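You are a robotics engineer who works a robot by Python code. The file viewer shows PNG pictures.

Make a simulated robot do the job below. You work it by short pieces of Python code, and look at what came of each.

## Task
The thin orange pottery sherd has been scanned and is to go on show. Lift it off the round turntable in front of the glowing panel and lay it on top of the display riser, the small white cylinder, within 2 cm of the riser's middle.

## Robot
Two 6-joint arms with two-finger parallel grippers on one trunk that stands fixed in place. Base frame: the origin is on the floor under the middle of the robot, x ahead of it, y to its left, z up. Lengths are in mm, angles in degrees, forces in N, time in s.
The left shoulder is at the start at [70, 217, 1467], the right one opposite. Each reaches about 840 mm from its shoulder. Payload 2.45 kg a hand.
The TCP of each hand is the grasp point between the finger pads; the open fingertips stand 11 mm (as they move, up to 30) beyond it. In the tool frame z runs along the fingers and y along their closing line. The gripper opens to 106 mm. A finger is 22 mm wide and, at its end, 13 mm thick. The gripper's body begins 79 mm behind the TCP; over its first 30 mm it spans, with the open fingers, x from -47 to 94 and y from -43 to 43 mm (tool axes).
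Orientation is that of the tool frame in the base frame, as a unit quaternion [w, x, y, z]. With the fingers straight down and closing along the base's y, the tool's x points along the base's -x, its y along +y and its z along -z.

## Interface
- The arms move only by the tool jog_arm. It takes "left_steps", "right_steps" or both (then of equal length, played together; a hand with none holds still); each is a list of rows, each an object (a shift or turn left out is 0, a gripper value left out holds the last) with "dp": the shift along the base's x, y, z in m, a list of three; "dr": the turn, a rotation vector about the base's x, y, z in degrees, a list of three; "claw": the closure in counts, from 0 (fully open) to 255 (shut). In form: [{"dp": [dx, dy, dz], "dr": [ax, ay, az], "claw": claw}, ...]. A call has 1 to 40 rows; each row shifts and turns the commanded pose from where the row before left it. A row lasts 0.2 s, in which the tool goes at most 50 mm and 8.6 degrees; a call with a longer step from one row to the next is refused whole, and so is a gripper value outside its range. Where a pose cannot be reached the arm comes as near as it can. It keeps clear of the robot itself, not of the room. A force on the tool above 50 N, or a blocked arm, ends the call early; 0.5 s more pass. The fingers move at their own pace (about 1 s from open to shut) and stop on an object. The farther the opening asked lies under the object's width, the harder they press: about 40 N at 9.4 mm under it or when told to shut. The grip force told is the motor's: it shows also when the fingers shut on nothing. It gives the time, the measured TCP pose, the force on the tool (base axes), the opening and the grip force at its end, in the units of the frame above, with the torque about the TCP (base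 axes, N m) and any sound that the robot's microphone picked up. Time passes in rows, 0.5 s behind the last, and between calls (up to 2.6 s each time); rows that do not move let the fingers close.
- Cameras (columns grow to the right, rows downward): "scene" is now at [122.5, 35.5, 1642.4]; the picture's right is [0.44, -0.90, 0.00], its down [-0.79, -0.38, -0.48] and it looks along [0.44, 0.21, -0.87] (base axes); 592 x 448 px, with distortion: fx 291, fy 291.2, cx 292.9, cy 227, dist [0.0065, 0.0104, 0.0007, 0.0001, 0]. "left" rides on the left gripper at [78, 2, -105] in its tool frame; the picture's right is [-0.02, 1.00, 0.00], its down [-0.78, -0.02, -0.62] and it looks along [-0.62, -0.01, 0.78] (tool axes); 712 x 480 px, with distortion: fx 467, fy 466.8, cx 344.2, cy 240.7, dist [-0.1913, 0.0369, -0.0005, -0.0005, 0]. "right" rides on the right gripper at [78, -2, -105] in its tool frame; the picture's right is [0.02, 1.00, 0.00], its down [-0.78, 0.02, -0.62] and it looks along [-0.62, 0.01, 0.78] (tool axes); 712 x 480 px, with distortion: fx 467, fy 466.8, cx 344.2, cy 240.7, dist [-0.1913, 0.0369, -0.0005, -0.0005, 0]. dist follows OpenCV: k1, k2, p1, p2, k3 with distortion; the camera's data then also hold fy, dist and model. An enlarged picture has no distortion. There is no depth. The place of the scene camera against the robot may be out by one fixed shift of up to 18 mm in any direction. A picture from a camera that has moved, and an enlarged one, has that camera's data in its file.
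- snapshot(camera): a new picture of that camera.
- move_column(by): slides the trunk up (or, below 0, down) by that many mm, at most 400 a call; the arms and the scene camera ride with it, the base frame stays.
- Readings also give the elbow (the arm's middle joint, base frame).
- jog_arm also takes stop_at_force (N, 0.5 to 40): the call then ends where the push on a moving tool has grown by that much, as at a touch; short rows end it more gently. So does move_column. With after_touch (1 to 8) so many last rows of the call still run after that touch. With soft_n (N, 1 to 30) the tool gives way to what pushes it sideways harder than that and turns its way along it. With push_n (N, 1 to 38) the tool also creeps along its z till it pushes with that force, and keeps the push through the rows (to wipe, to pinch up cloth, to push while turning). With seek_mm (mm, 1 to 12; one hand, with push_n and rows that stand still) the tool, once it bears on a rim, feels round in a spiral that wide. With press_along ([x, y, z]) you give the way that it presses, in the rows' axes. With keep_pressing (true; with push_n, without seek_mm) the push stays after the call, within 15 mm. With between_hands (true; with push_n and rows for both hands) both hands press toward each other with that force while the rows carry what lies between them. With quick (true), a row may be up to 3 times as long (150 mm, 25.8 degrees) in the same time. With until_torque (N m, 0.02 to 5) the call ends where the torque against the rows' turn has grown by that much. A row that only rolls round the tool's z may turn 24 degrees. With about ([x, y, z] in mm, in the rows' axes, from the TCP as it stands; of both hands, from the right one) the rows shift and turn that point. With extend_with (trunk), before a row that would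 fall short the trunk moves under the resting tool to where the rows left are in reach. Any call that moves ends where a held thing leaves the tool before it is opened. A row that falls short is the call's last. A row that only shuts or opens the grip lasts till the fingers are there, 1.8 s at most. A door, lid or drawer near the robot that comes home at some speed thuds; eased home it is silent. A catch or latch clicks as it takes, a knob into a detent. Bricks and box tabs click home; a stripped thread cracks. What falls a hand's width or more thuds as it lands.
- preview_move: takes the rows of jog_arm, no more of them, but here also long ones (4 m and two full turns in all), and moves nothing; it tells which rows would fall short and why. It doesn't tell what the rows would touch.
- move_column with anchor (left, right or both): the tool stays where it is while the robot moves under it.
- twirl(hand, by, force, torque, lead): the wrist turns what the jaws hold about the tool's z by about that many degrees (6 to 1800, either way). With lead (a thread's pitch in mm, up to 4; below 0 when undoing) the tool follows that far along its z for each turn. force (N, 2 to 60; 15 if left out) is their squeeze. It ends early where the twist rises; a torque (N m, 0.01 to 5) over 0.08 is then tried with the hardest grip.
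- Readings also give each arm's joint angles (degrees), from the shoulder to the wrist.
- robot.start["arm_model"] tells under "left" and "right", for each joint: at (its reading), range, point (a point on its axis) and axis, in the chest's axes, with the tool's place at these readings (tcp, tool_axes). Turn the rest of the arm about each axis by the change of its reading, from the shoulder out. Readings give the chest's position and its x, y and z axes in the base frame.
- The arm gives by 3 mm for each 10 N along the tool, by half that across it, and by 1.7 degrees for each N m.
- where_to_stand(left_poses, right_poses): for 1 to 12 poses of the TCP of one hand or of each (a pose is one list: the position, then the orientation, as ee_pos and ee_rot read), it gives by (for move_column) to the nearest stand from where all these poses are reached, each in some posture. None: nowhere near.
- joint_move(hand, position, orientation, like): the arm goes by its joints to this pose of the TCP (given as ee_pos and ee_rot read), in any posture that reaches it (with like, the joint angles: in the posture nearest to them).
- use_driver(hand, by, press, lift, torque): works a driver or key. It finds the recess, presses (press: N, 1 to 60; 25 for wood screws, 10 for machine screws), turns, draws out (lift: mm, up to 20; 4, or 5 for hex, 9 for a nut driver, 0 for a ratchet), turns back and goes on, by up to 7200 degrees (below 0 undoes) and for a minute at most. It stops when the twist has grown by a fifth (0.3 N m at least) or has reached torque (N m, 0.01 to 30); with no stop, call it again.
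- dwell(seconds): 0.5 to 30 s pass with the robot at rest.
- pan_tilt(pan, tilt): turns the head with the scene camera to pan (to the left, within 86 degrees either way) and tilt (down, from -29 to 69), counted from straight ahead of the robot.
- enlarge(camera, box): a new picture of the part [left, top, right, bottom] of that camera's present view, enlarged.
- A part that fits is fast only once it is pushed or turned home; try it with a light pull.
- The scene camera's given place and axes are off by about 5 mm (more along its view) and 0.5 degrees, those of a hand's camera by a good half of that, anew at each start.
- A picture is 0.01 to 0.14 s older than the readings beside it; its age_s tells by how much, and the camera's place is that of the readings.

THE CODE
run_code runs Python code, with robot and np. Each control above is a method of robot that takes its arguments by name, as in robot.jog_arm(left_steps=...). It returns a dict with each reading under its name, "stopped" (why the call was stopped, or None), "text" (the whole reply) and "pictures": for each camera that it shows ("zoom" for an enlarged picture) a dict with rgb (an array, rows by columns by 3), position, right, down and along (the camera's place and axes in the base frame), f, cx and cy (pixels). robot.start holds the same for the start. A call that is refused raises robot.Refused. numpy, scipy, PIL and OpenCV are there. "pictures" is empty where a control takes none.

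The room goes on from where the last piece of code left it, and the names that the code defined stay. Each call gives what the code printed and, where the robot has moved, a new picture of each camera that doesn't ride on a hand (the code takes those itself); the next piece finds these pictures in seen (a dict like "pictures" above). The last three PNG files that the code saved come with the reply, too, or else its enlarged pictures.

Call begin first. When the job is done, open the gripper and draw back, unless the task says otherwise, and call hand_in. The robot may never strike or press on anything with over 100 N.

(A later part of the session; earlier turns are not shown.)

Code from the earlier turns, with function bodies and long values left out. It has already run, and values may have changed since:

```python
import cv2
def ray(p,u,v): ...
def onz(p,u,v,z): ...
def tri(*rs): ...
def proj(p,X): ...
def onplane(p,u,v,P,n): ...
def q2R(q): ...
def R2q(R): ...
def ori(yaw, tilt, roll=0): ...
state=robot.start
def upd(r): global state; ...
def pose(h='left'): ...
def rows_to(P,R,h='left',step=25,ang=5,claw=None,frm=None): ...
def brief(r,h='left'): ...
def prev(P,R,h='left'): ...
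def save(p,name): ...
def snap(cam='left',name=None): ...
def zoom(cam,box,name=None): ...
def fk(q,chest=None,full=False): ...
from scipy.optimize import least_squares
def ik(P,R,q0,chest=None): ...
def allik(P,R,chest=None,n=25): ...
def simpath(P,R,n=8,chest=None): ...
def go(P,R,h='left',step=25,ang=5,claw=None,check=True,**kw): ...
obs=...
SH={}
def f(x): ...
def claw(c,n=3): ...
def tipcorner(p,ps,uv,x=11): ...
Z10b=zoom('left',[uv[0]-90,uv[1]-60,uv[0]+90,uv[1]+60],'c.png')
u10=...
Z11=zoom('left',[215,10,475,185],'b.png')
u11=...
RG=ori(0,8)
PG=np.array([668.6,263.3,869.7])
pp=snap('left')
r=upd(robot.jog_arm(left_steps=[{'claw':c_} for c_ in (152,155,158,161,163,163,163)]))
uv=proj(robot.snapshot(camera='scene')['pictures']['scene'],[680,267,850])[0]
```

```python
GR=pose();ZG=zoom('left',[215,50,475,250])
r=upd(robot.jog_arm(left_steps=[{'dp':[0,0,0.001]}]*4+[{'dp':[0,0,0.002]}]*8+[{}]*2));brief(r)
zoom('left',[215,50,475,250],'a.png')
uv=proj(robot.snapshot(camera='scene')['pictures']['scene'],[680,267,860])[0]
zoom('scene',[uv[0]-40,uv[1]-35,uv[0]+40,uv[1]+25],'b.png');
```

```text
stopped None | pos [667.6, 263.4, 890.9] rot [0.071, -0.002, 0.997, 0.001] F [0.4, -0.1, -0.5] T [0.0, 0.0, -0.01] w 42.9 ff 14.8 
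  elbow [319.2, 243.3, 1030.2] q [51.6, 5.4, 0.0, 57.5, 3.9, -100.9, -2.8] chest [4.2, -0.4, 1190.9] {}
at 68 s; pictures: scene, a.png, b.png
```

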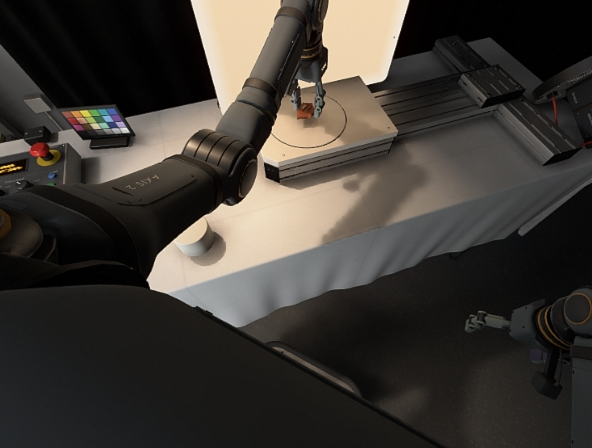

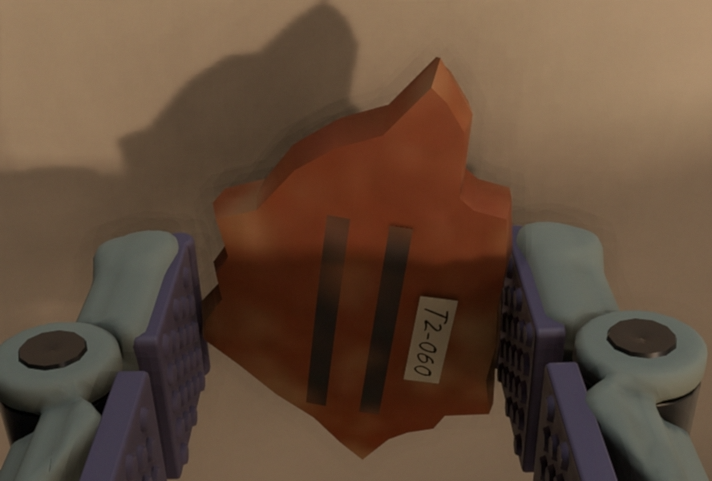

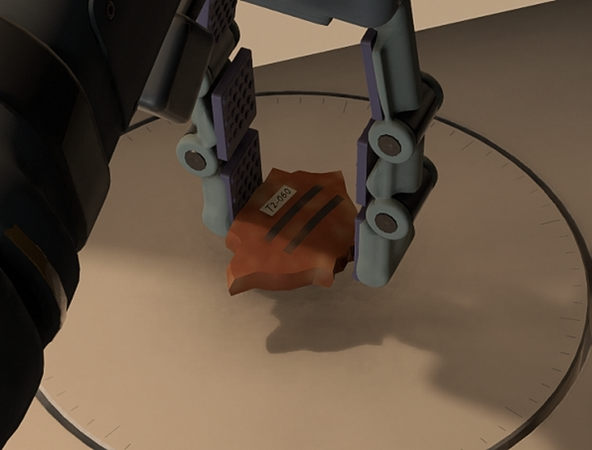

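```python
def held():
    ok=abs(state['left_grip_width']-42.9)<1.5 and state['left_finger_force']>8
    if not ok: raise RuntimeError('grip changed')
r=upd(robot.jog_arm(left_steps=[{'dp':[-0.003,0,0.003]}]*8));brief(r);held()
r=upd(robot.move_column(by=130,anchor='left'));brief(r);held()
simpath([540,295,910],RG,2)
go([540,295,910],RG,step=10);held()
print(ik(*pose(),state['left_joint angles'],[3,0,1465]))
r=upd(robot.move_column(by=140,anchor='left'));brief(r);held()
simpath([290,355,900],ori(10,8),5)
snap('left','a.png');
```

```text
stopped None | pos [644.3, 264.1, 914.2] rot [0.071, -0.002, 0.997, 0.001] F [0.1, -0.6, -1.1] T [-0.03, 0.0, -0.01] w 42.9 ff 15.9 
  elbow [309.5, 249.2, 1011.0] q [47.8, 6.1, 0.0, 68.6, 4.8, -108.2, -2.2] chest [4.1, -0.5, 1190.9] {}
stopped None | pos [645.1, 263.5, 913.3] rot [0.071, -0.001, 0.997, 0.001] F [-0.1, -0.2, 0.0] T [0.02, -0.01, -0.02] w 42.9 ff 15.6 
  elbow [287.6, 242.1, 1115.0] q [41.4, 5.3, 0.0, 56.3, 4.4, -89.5, -2.8] chest [2.9, -1.4, 1318.3] {}
0.5 [ 30.   9.   0.  73.   8. -95.  -3.] err 0.0 elbow [ 242.  260. 1080.] wrist [ 562.  279. 1127.]
1.0 [ 19.  14.   0.  88.  14. -99.  -1.] err 0.0 elbow [ 193.  285. 1057.] wrist [ 510.  295. 1125.]
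stopped None | pos [538.3, 294.6, 912.3] rot [0.071, -0.002, 0.997, 0.001] F [0.1, 0.7, -0.1] T [0.01, 0.0, 0.0] w 42.9 ff 15.3 
  elbow [188.8, 286.7, 1051.4] q [18.6, 13.8, 0.0, 89.6, 13.7, -100.0, 0.0] chest [2.5, -1.2, 1318.3] {}
  ! left joints allow a turn about the tool's z of: [170.0, -170.0]
(array([ 18.89,   9.68,   0.  ,  63.1 ,   9.82, -74.34,  -4.29]), np.float64(2.591152499122002e-13))
stopped None | pos [538.5, 295.2, 911.7] rot [0.069, -0.002, 0.998, 0.0] F [-0.3, 1.3, -0.7] T [0.0, -0.01, 0.01] w 42.9 ff 15.1 
  elbow [191.9, 266.2, 1191.2] q [18.1, 9.9, 0.0, 65.4, 10.0, -75.7, -4.1] chest [3.6, 0.0, 1460.9] {}
0.2 [  8.  13.   0.  77.  13. -77.  -1.] err 0.0 elbow [ 141.  283. 1179.] wrist [ 459.  306. 1124.]
0.4 [ -2.  17.   0.  87.  17. -77.   3.] err 0.0 elbow [  90.  303. 1177.] wrist [ 409.  317. 1122.]
0.6 [-12.  22.   0.  95.  21. -75.   8.] err 0.0 elbow [  43.  328. 1186.] wrist [ 360.  328. 1120.]
0.8 [-22.  28.   0. 102.  25. -71.  14.] err 0.0 elbow [  -0.  356. 1208.] wrist [ 310.  339. 1117.]
1.0 [-33.  35.   0. 107.  28. -64.  21.] err 0.0 elbow [ -36.  387. 1241.] wrist [ 260.  350. 1115.]
at 78 s; pictures: scene, a.png
```

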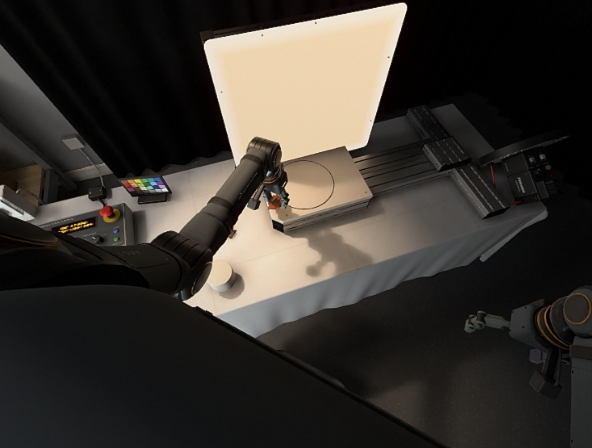

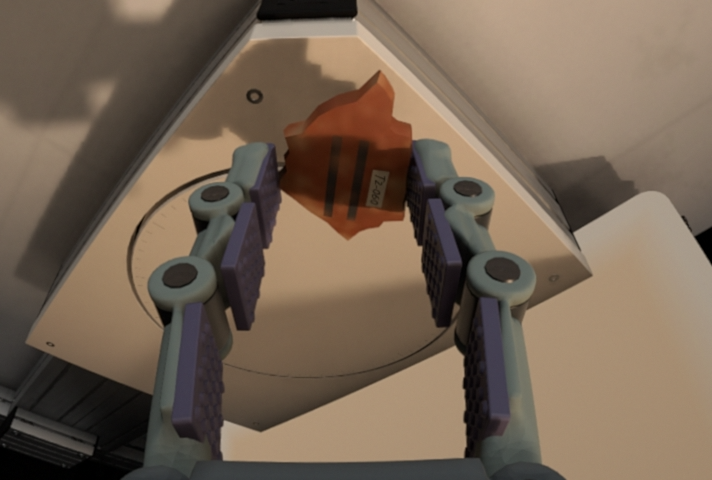

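```python
RP=ori(10,8)
go([400,328,905],ori(5,8),step=10);held()
go([286,357,895],RP,step=8);held()
V12=snap('left','a.png')
S12=robot.snapshot(camera='scene')['pictures']['scene']
uv=proj(S12,[295,364,840])[0]
Z12=zoom('scene',[uv[0]-48,uv[1]-40,uv[0]+48,uv[1]+32],'b.png');
```

```text
stopped None | pos [400.9, 329.3, 907.5] rot [0.071, -0.04, 0.997, 0.003] F [0.7, 0.2, 0.3] T [0.02, 0.0, 0.02] w 42.9 ff 15.3 
  elbow [50.7, 324.3, 1183.1] q [-10.1, 21.4, 0.0, 94.4, 20.3, -75.9, 6.4] chest [1.8, -0.3, 1461.7] {}
  ! left joints allow a turn about the tool's z of: [170.0, -160.0]
stopped None | pos [284.2, 354.6, 894.3] rot [0.069, -0.089, 0.994, 0.007] F [-0.4, -0.3, 0.5] T [-0.02, 0.0, 0.03] w 42.9 ff 14.4 
  elbow [-38.9, 385.9, 1239.4] q [-33.3, 34.7, 0.0, 106.7, 27.0, -63.3, 21.3] chest [1.4, 0.2, 1461.5] {}
  ! left joints allow a turn about the tool's z of: [190.0, -150.0]
at 86 s; pictures: scene, a.png, b.png
```

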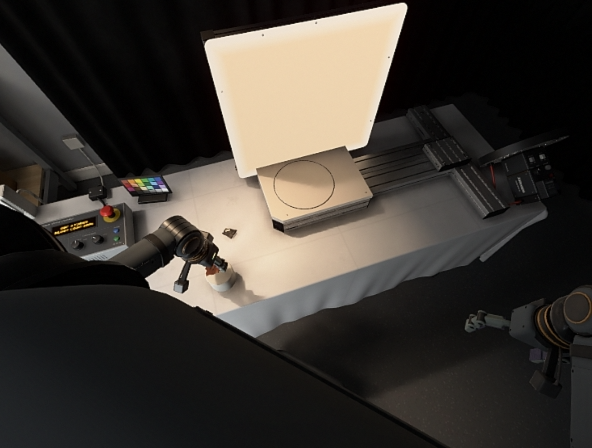

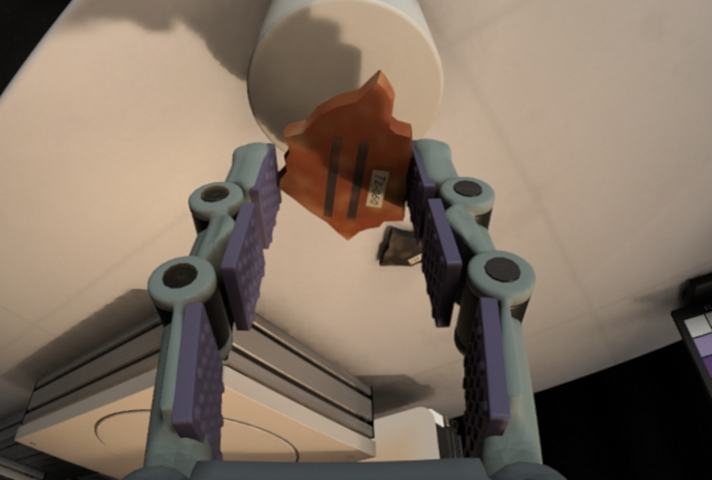

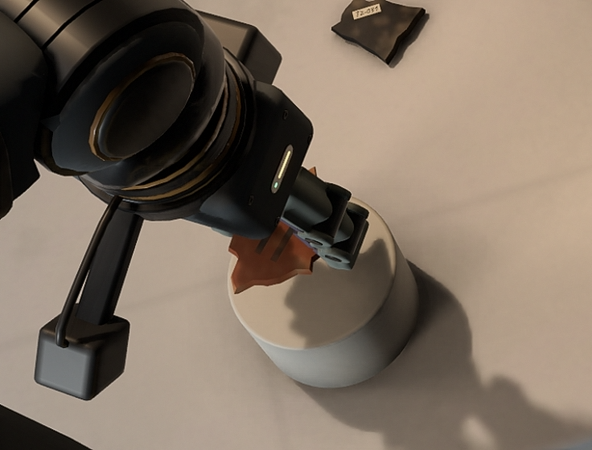

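```python
obs2=obs+[(V12,[(249,80),(442,75),(262,42),(290,14),(340,0),(400,13),(430,42),(432,118),(262,125),(280,147)])]
def fit(ob):
    def f(x): return [np.hypot(*(onz(p,*uv,x[2])[:2]-x[:2]))-x[3] for p,uvs in ob for uv in uvs]
    s=least_squares(f,[286,357,820,40]);print(s.x,np.round(s.fun,1));return s.x
RIS=fit(obs2)
def f1(x): return [np.hypot(*(onz(V12,*uv,x[2])[:2]-x[:2]))-40 for uv in obs2[-1][1]]
print(least_squares(f1,[286,357,820]).x)
go([RIS[0],RIS[1],RIS[2]+31.5+14],RP,step=4);held()
V13=snap('left','a.png')
```

```text
[285.5  356.83 817.36  39.2 ] [ 0.9 -0.7 -0.3  0.5  2.7 -0.5 -1.6 -1.7 -2.1  1.6 -2.3 -0.3 -0.1  0.2
  1.3  1.5  0.1  1.9  1.7  0.1  0.  -0.1  0.1 -0.6 -0.   0.  -1.2 -0.7
 -0.4]
[287.96 357.15 812.07]
stopped None | pos [286.0, 357.9, 863.7] rot [0.069, -0.089, 0.994, 0.007] F [0.3, -0.3, -0.2] T [-0.01, 0.0, 0.0] w 42.9 ff 15.1 
  elbow [-37.0, 363.5, 1222.3] q [-30.2, 29.7, 0.0, 99.6, 24.9, -60.5, 16.3] chest [1.8, -0.1, 1461.5] {}
  ! left joints allow a turn about the tool's z of: [180.0, -150.0]
at 87 s; pictures: scene, a.png
```

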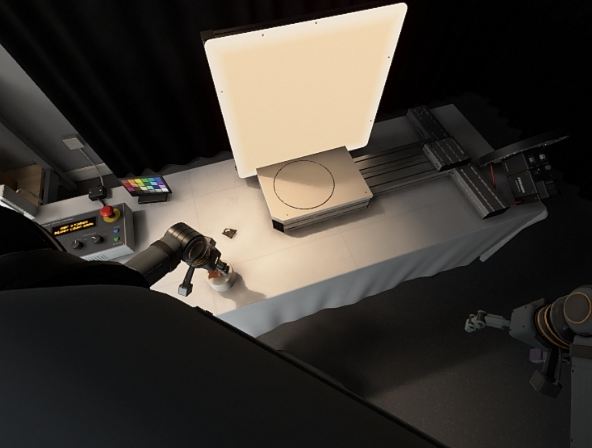

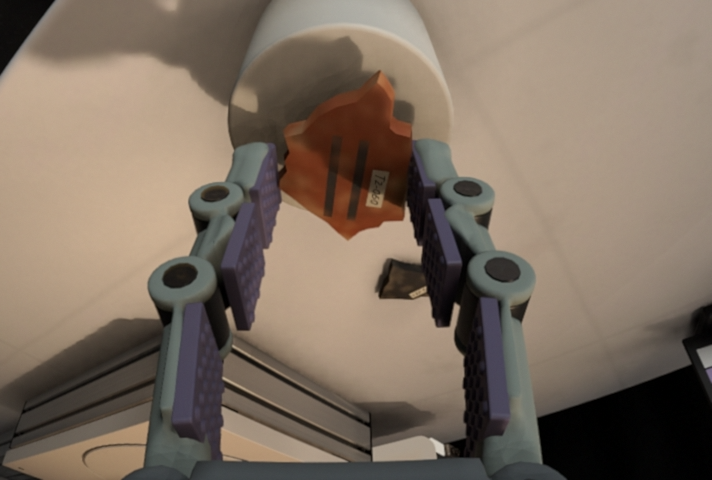

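```python
r=upd(robot.jog_arm(left_steps=[{'dp':[0,0,-0.001]}]*26,stop_at_force=2.5));brief(r)
r=upd(robot.jog_arm(left_steps=[{}]*5));brief(r)
V14=snap('left','a.png')
Z14=zoom('left',[200,30,490,250],'b.png')
S12=robot.snapshot(camera='scene')['pictures']['scene']
uv=proj(S12,[295,364,830])[0]
Z12=zoom('scene',[uv[0]-40,uv[1]-32,uv[0]+40,uv[1]+28],'c.png');
```

```text
stopped stopped in row 14 (left hand): the force on the tool changed by as much as was asked; the commanded pose now lies on the row's line, as far along as the tool got | pos [287.1, 358.0, 849.5] rot [0.069, -0.089, 0.994, 0.007] F [0.3, 0.8, 0.7] T [0.03, -0.02, 0.04] w 42.9 ff 15.3 
  elbow [-31.6, 358.1, 1218.7] q [-28.9, 27.9, 0.0, 96.6, 24.1, -59.3, 14.6] chest [1.7, 0.3, 1461.0] {}
stopped None | pos [286.9, 358.1, 849.5] rot [0.069, -0.089, 0.994, 0.007] F [-0.6, 1.3, -0.2] T [0.01, -0.01, -0.03] w 42.9 ff 14.9 
  elbow [-31.6, 358.1, 1218.7] q [-28.9, 27.9, 0.0, 96.6, 24.1, -59.3, 14.5] chest [1.5, 0.3, 1461.1] {}
at 92 s; pictures: scene, a.png, b.png, c.png
```

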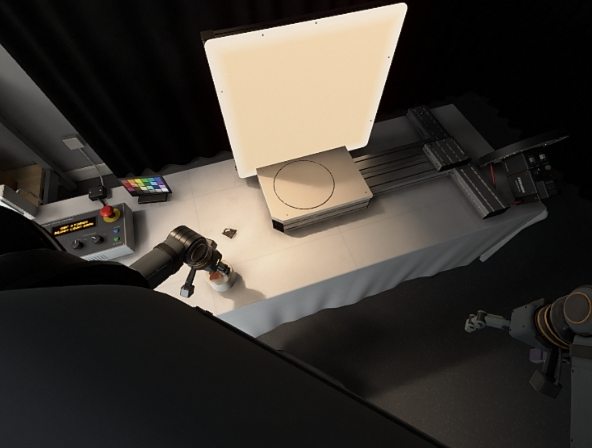

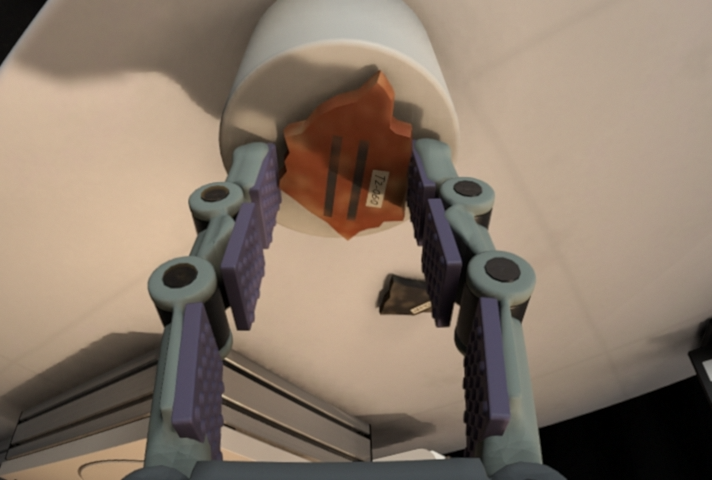

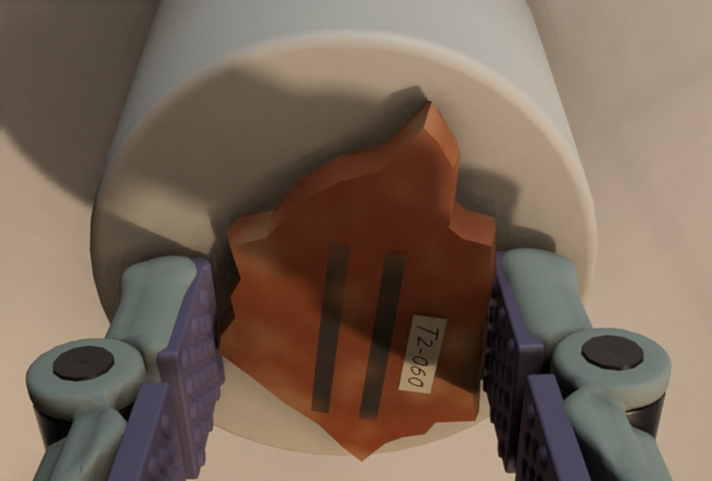

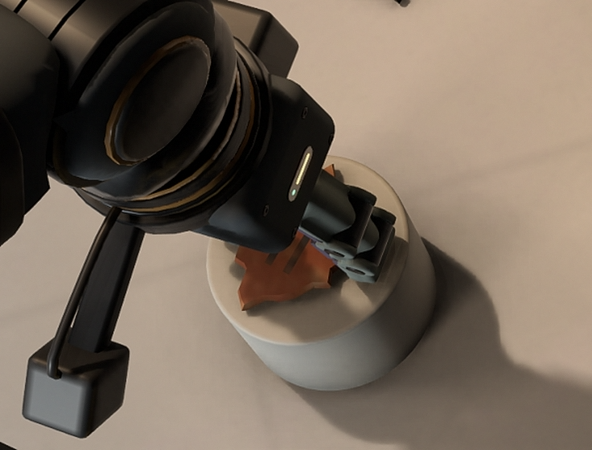

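```python
for i in range(8):
    r=upd(robot.jog_arm(left_steps=[{'dp':[0,0,-0.0007]},{},{},{},{}]));print(r['left_ee_pos'],r['left_contact_force'],r['left_grip_width'],r['stopped'])
    if r['left_contact_force'][2]>1.5: break
Z14=zoom('left',[200,30,490,250],'b.png')
```

```text
[286.9, 358.1, 849.5] [-0.3, 0.6, -0.6] 42.9 None
[287.5, 358.2, 849.3] [-0.8, -0.3, 2.1] 42.9 None
at 94 s; pictures: scene, b.png
```

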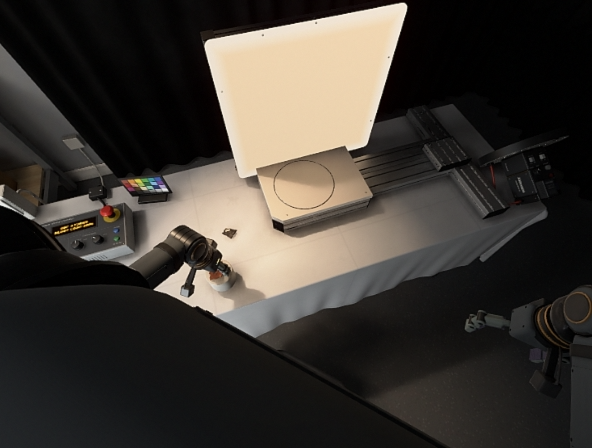

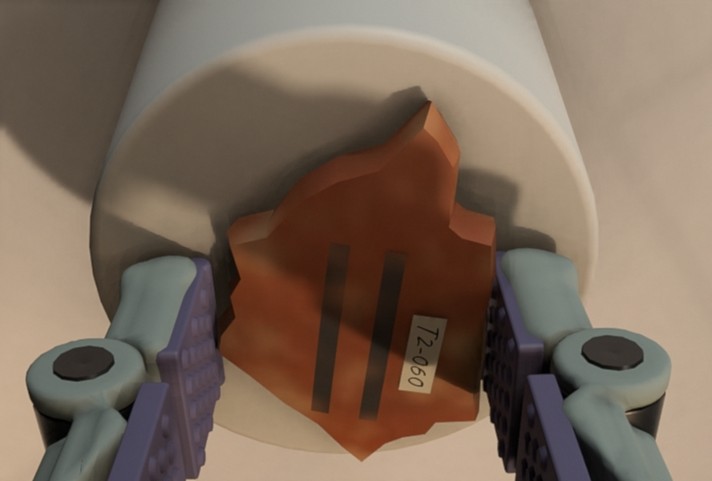

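```python
r=upd(robot.jog_arm(left_steps=[{'claw':c_} for c_ in (155,150,145,138,130,120,110,110,110)]));brief(r)
save(snap('left'),'a.png')
r=upd(robot.jog_arm(left_steps=[{'dp':[0,0,0.002]}]*5+[{'dp':[0,0,0.005]}]*8));brief(r)
V15=snap('left','b.png')
```

```text
stopped None | pos [286.9, 356.9, 850.1] rot [0.068, -0.088, 0.994, 0.007] F [0.4, -1.1, 0.1] T [0.0, -0.02, 0.01] w 59.8 ff 0.1 
  elbow [-29.7, 356.6, 1217.5] q [-28.6, 27.7, 0.0, 96.3, 24.1, -59.3, 14.2] chest [2.3, 0.4, 1461.2] {}
stopped None | pos [287.5, 358.9, 899.3] rot [0.069, -0.089, 0.994, 0.007] F [0.1, -0.7, -0.9] T [-0.01, 0.0, -0.02] w 59.8 ff 0.0 
  elbow [-39.2, 394.2, 1242.9] q [-33.5, 36.3, 0.0, 107.2, 28.2, -63.3, 22.0] chest [2.2, 0.5, 1461.2] {}
at 100 s; pictures: scene, a.png, b.png
```

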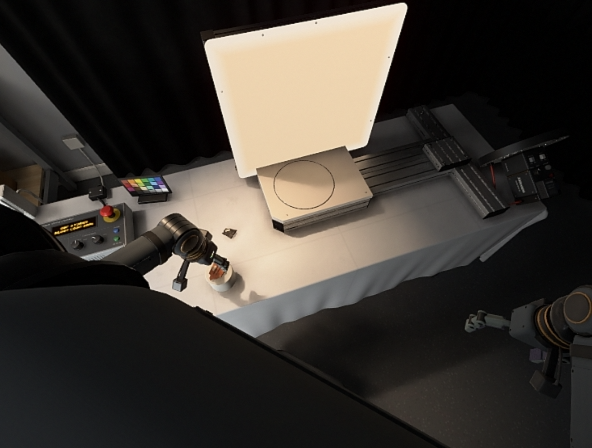

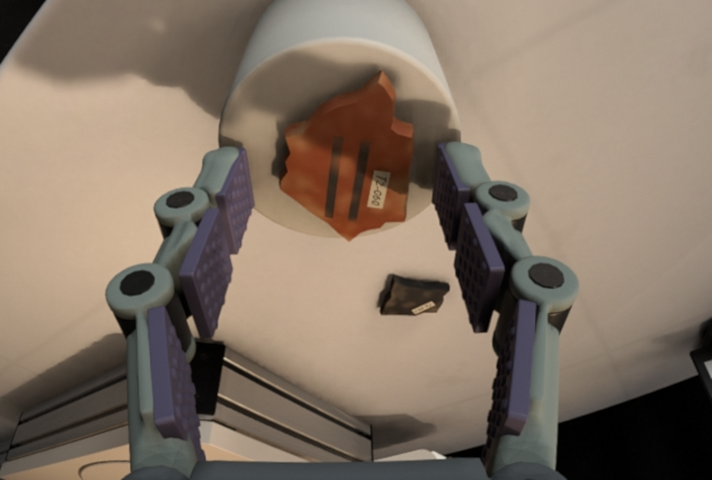

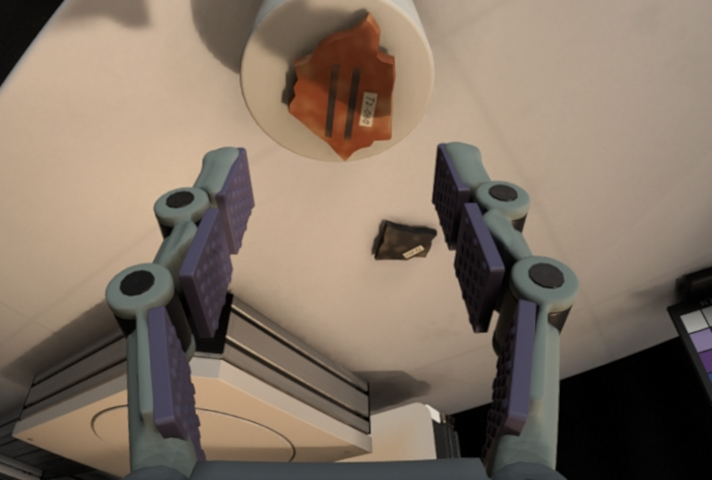

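```python
go([310,345,950],ori(5,-8),step=12,ang=3,claw=0)
V16=snap('left','a.png')
go([420,400,1000],ori(0,0),step=20)
r=upd(robot.dwell(seconds=3))
ZF=zoom('scene',[190,250,254,298],'b.png')
zoom('scene',[110,130,390,330],'c.png');
print(proj(V16,[[285.5,356.8,818],[285.5,356.8,829]]))
```

```text
stopped None | pos [310.0, 345.6, 948.9] rot [-0.068, -0.042, 0.997, -0.006] F [-1.1, 0.1, 0.7] T [0.0, 0.0, -0.02] w 105.9 ff 0.0 
  elbow [20.4, 383.5, 1216.4] q [-18.7, 34.3, 0.0, 106.3, 34.6, -92.4, 13.9] chest [3.5, 0.4, 1459.4] {}
  ! left joints allow a turn about the tool's z of: [180.0, -150.0]
stopped None | pos [420.7, 399.4, 1000.1] rot [-0.001, -0.002, 1.0, 0.001] F [-0.1, -0.7, -0.5] T [0.01, -0.01, -0.01] w 105.9 ff 0.0 
  elbow [94.3, 397.6, 1222.0] q [-1.2, 37.6, 0.0, 95.2, 37.5, -92.9, 3.4] chest [3.6, 0.8, 1459.4] {}
  ! left joints allow a turn about the tool's z of: [170.0, -170.0]
[[371.26  62.09]
 [372.24  65.68]]
at 107 s; pictures: scene, a.png, b.png, c.png
```

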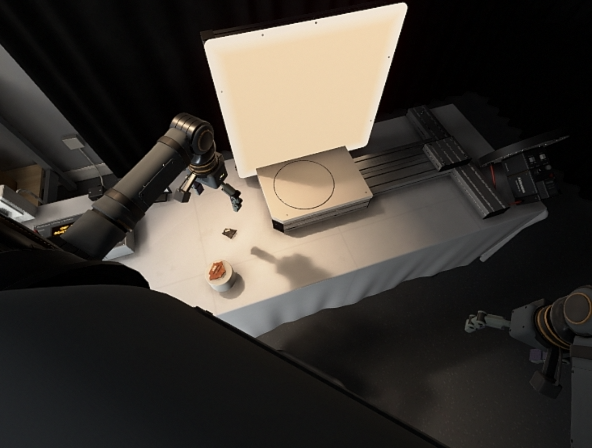

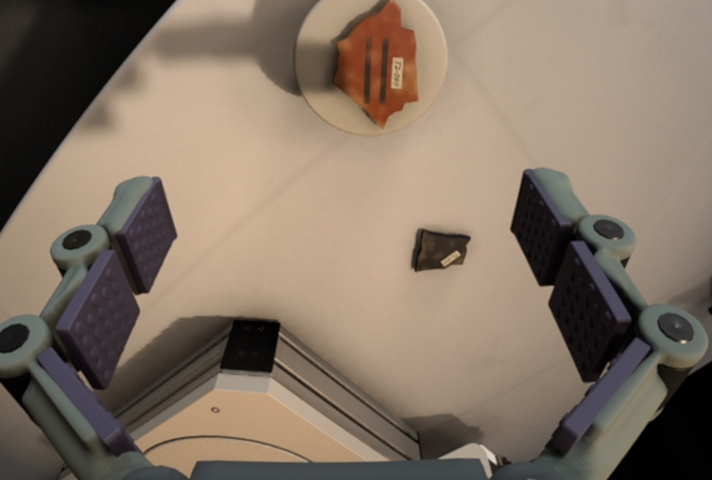

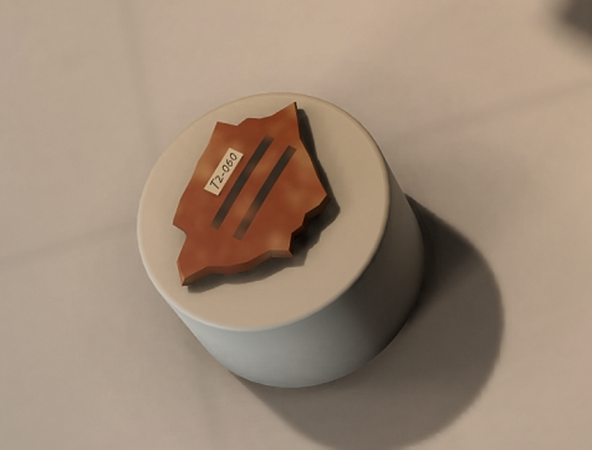

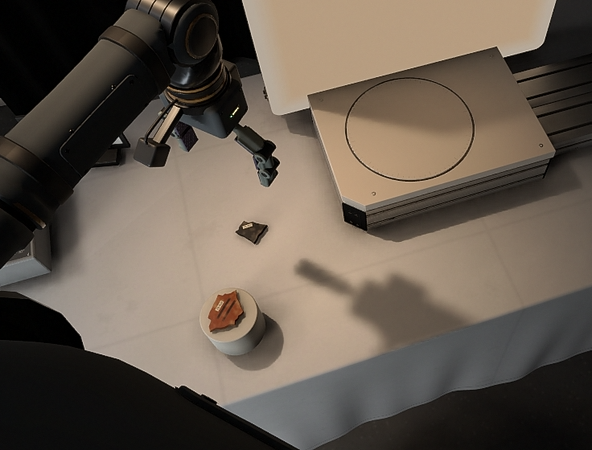

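```python
im=V16['rgb'].astype(int);m=(im[...,0]>im[...,1]*1.55)&(im[...,0]>60);m[140:]=0;m[:,:300]=0;m[:,450:]=0
cn=max(cv2.findContours(m.astype(np.uint8),cv2.RETR_EXTERNAL,cv2.CHAIN_APPROX_NONE)[0],key=cv2.contourArea)
M=cv2.moments(cn);cs=onz(V16,M['m10']/M['m00'],M['m01']/M['m00'],828)
def f1(x): return [np.hypot(*(onz(V16,*uv,818)[:2]-x[:2]))-x[2] for uv in [(295,62),(447,60),(371,135),(315,113),(428,110),(318,5),(424,3)]]
cr=least_squares(f1,[286,357,40]).x
print(cs,cr,'offset mm',np.hypot(*(cs[:2]-cr[:2])));print('dark label now',onz(V16,451,259,769.3))
```

```text
[284.55 359.52 828.  ] [285.81 356.81  39.35] offset mm 2.9882569310525042
dark label now [431.84 432.83 769.3 ]
at 107 s; pictures: none, as the robot has not moved
```

Request:
hand_in()

```text
Handed in.
```

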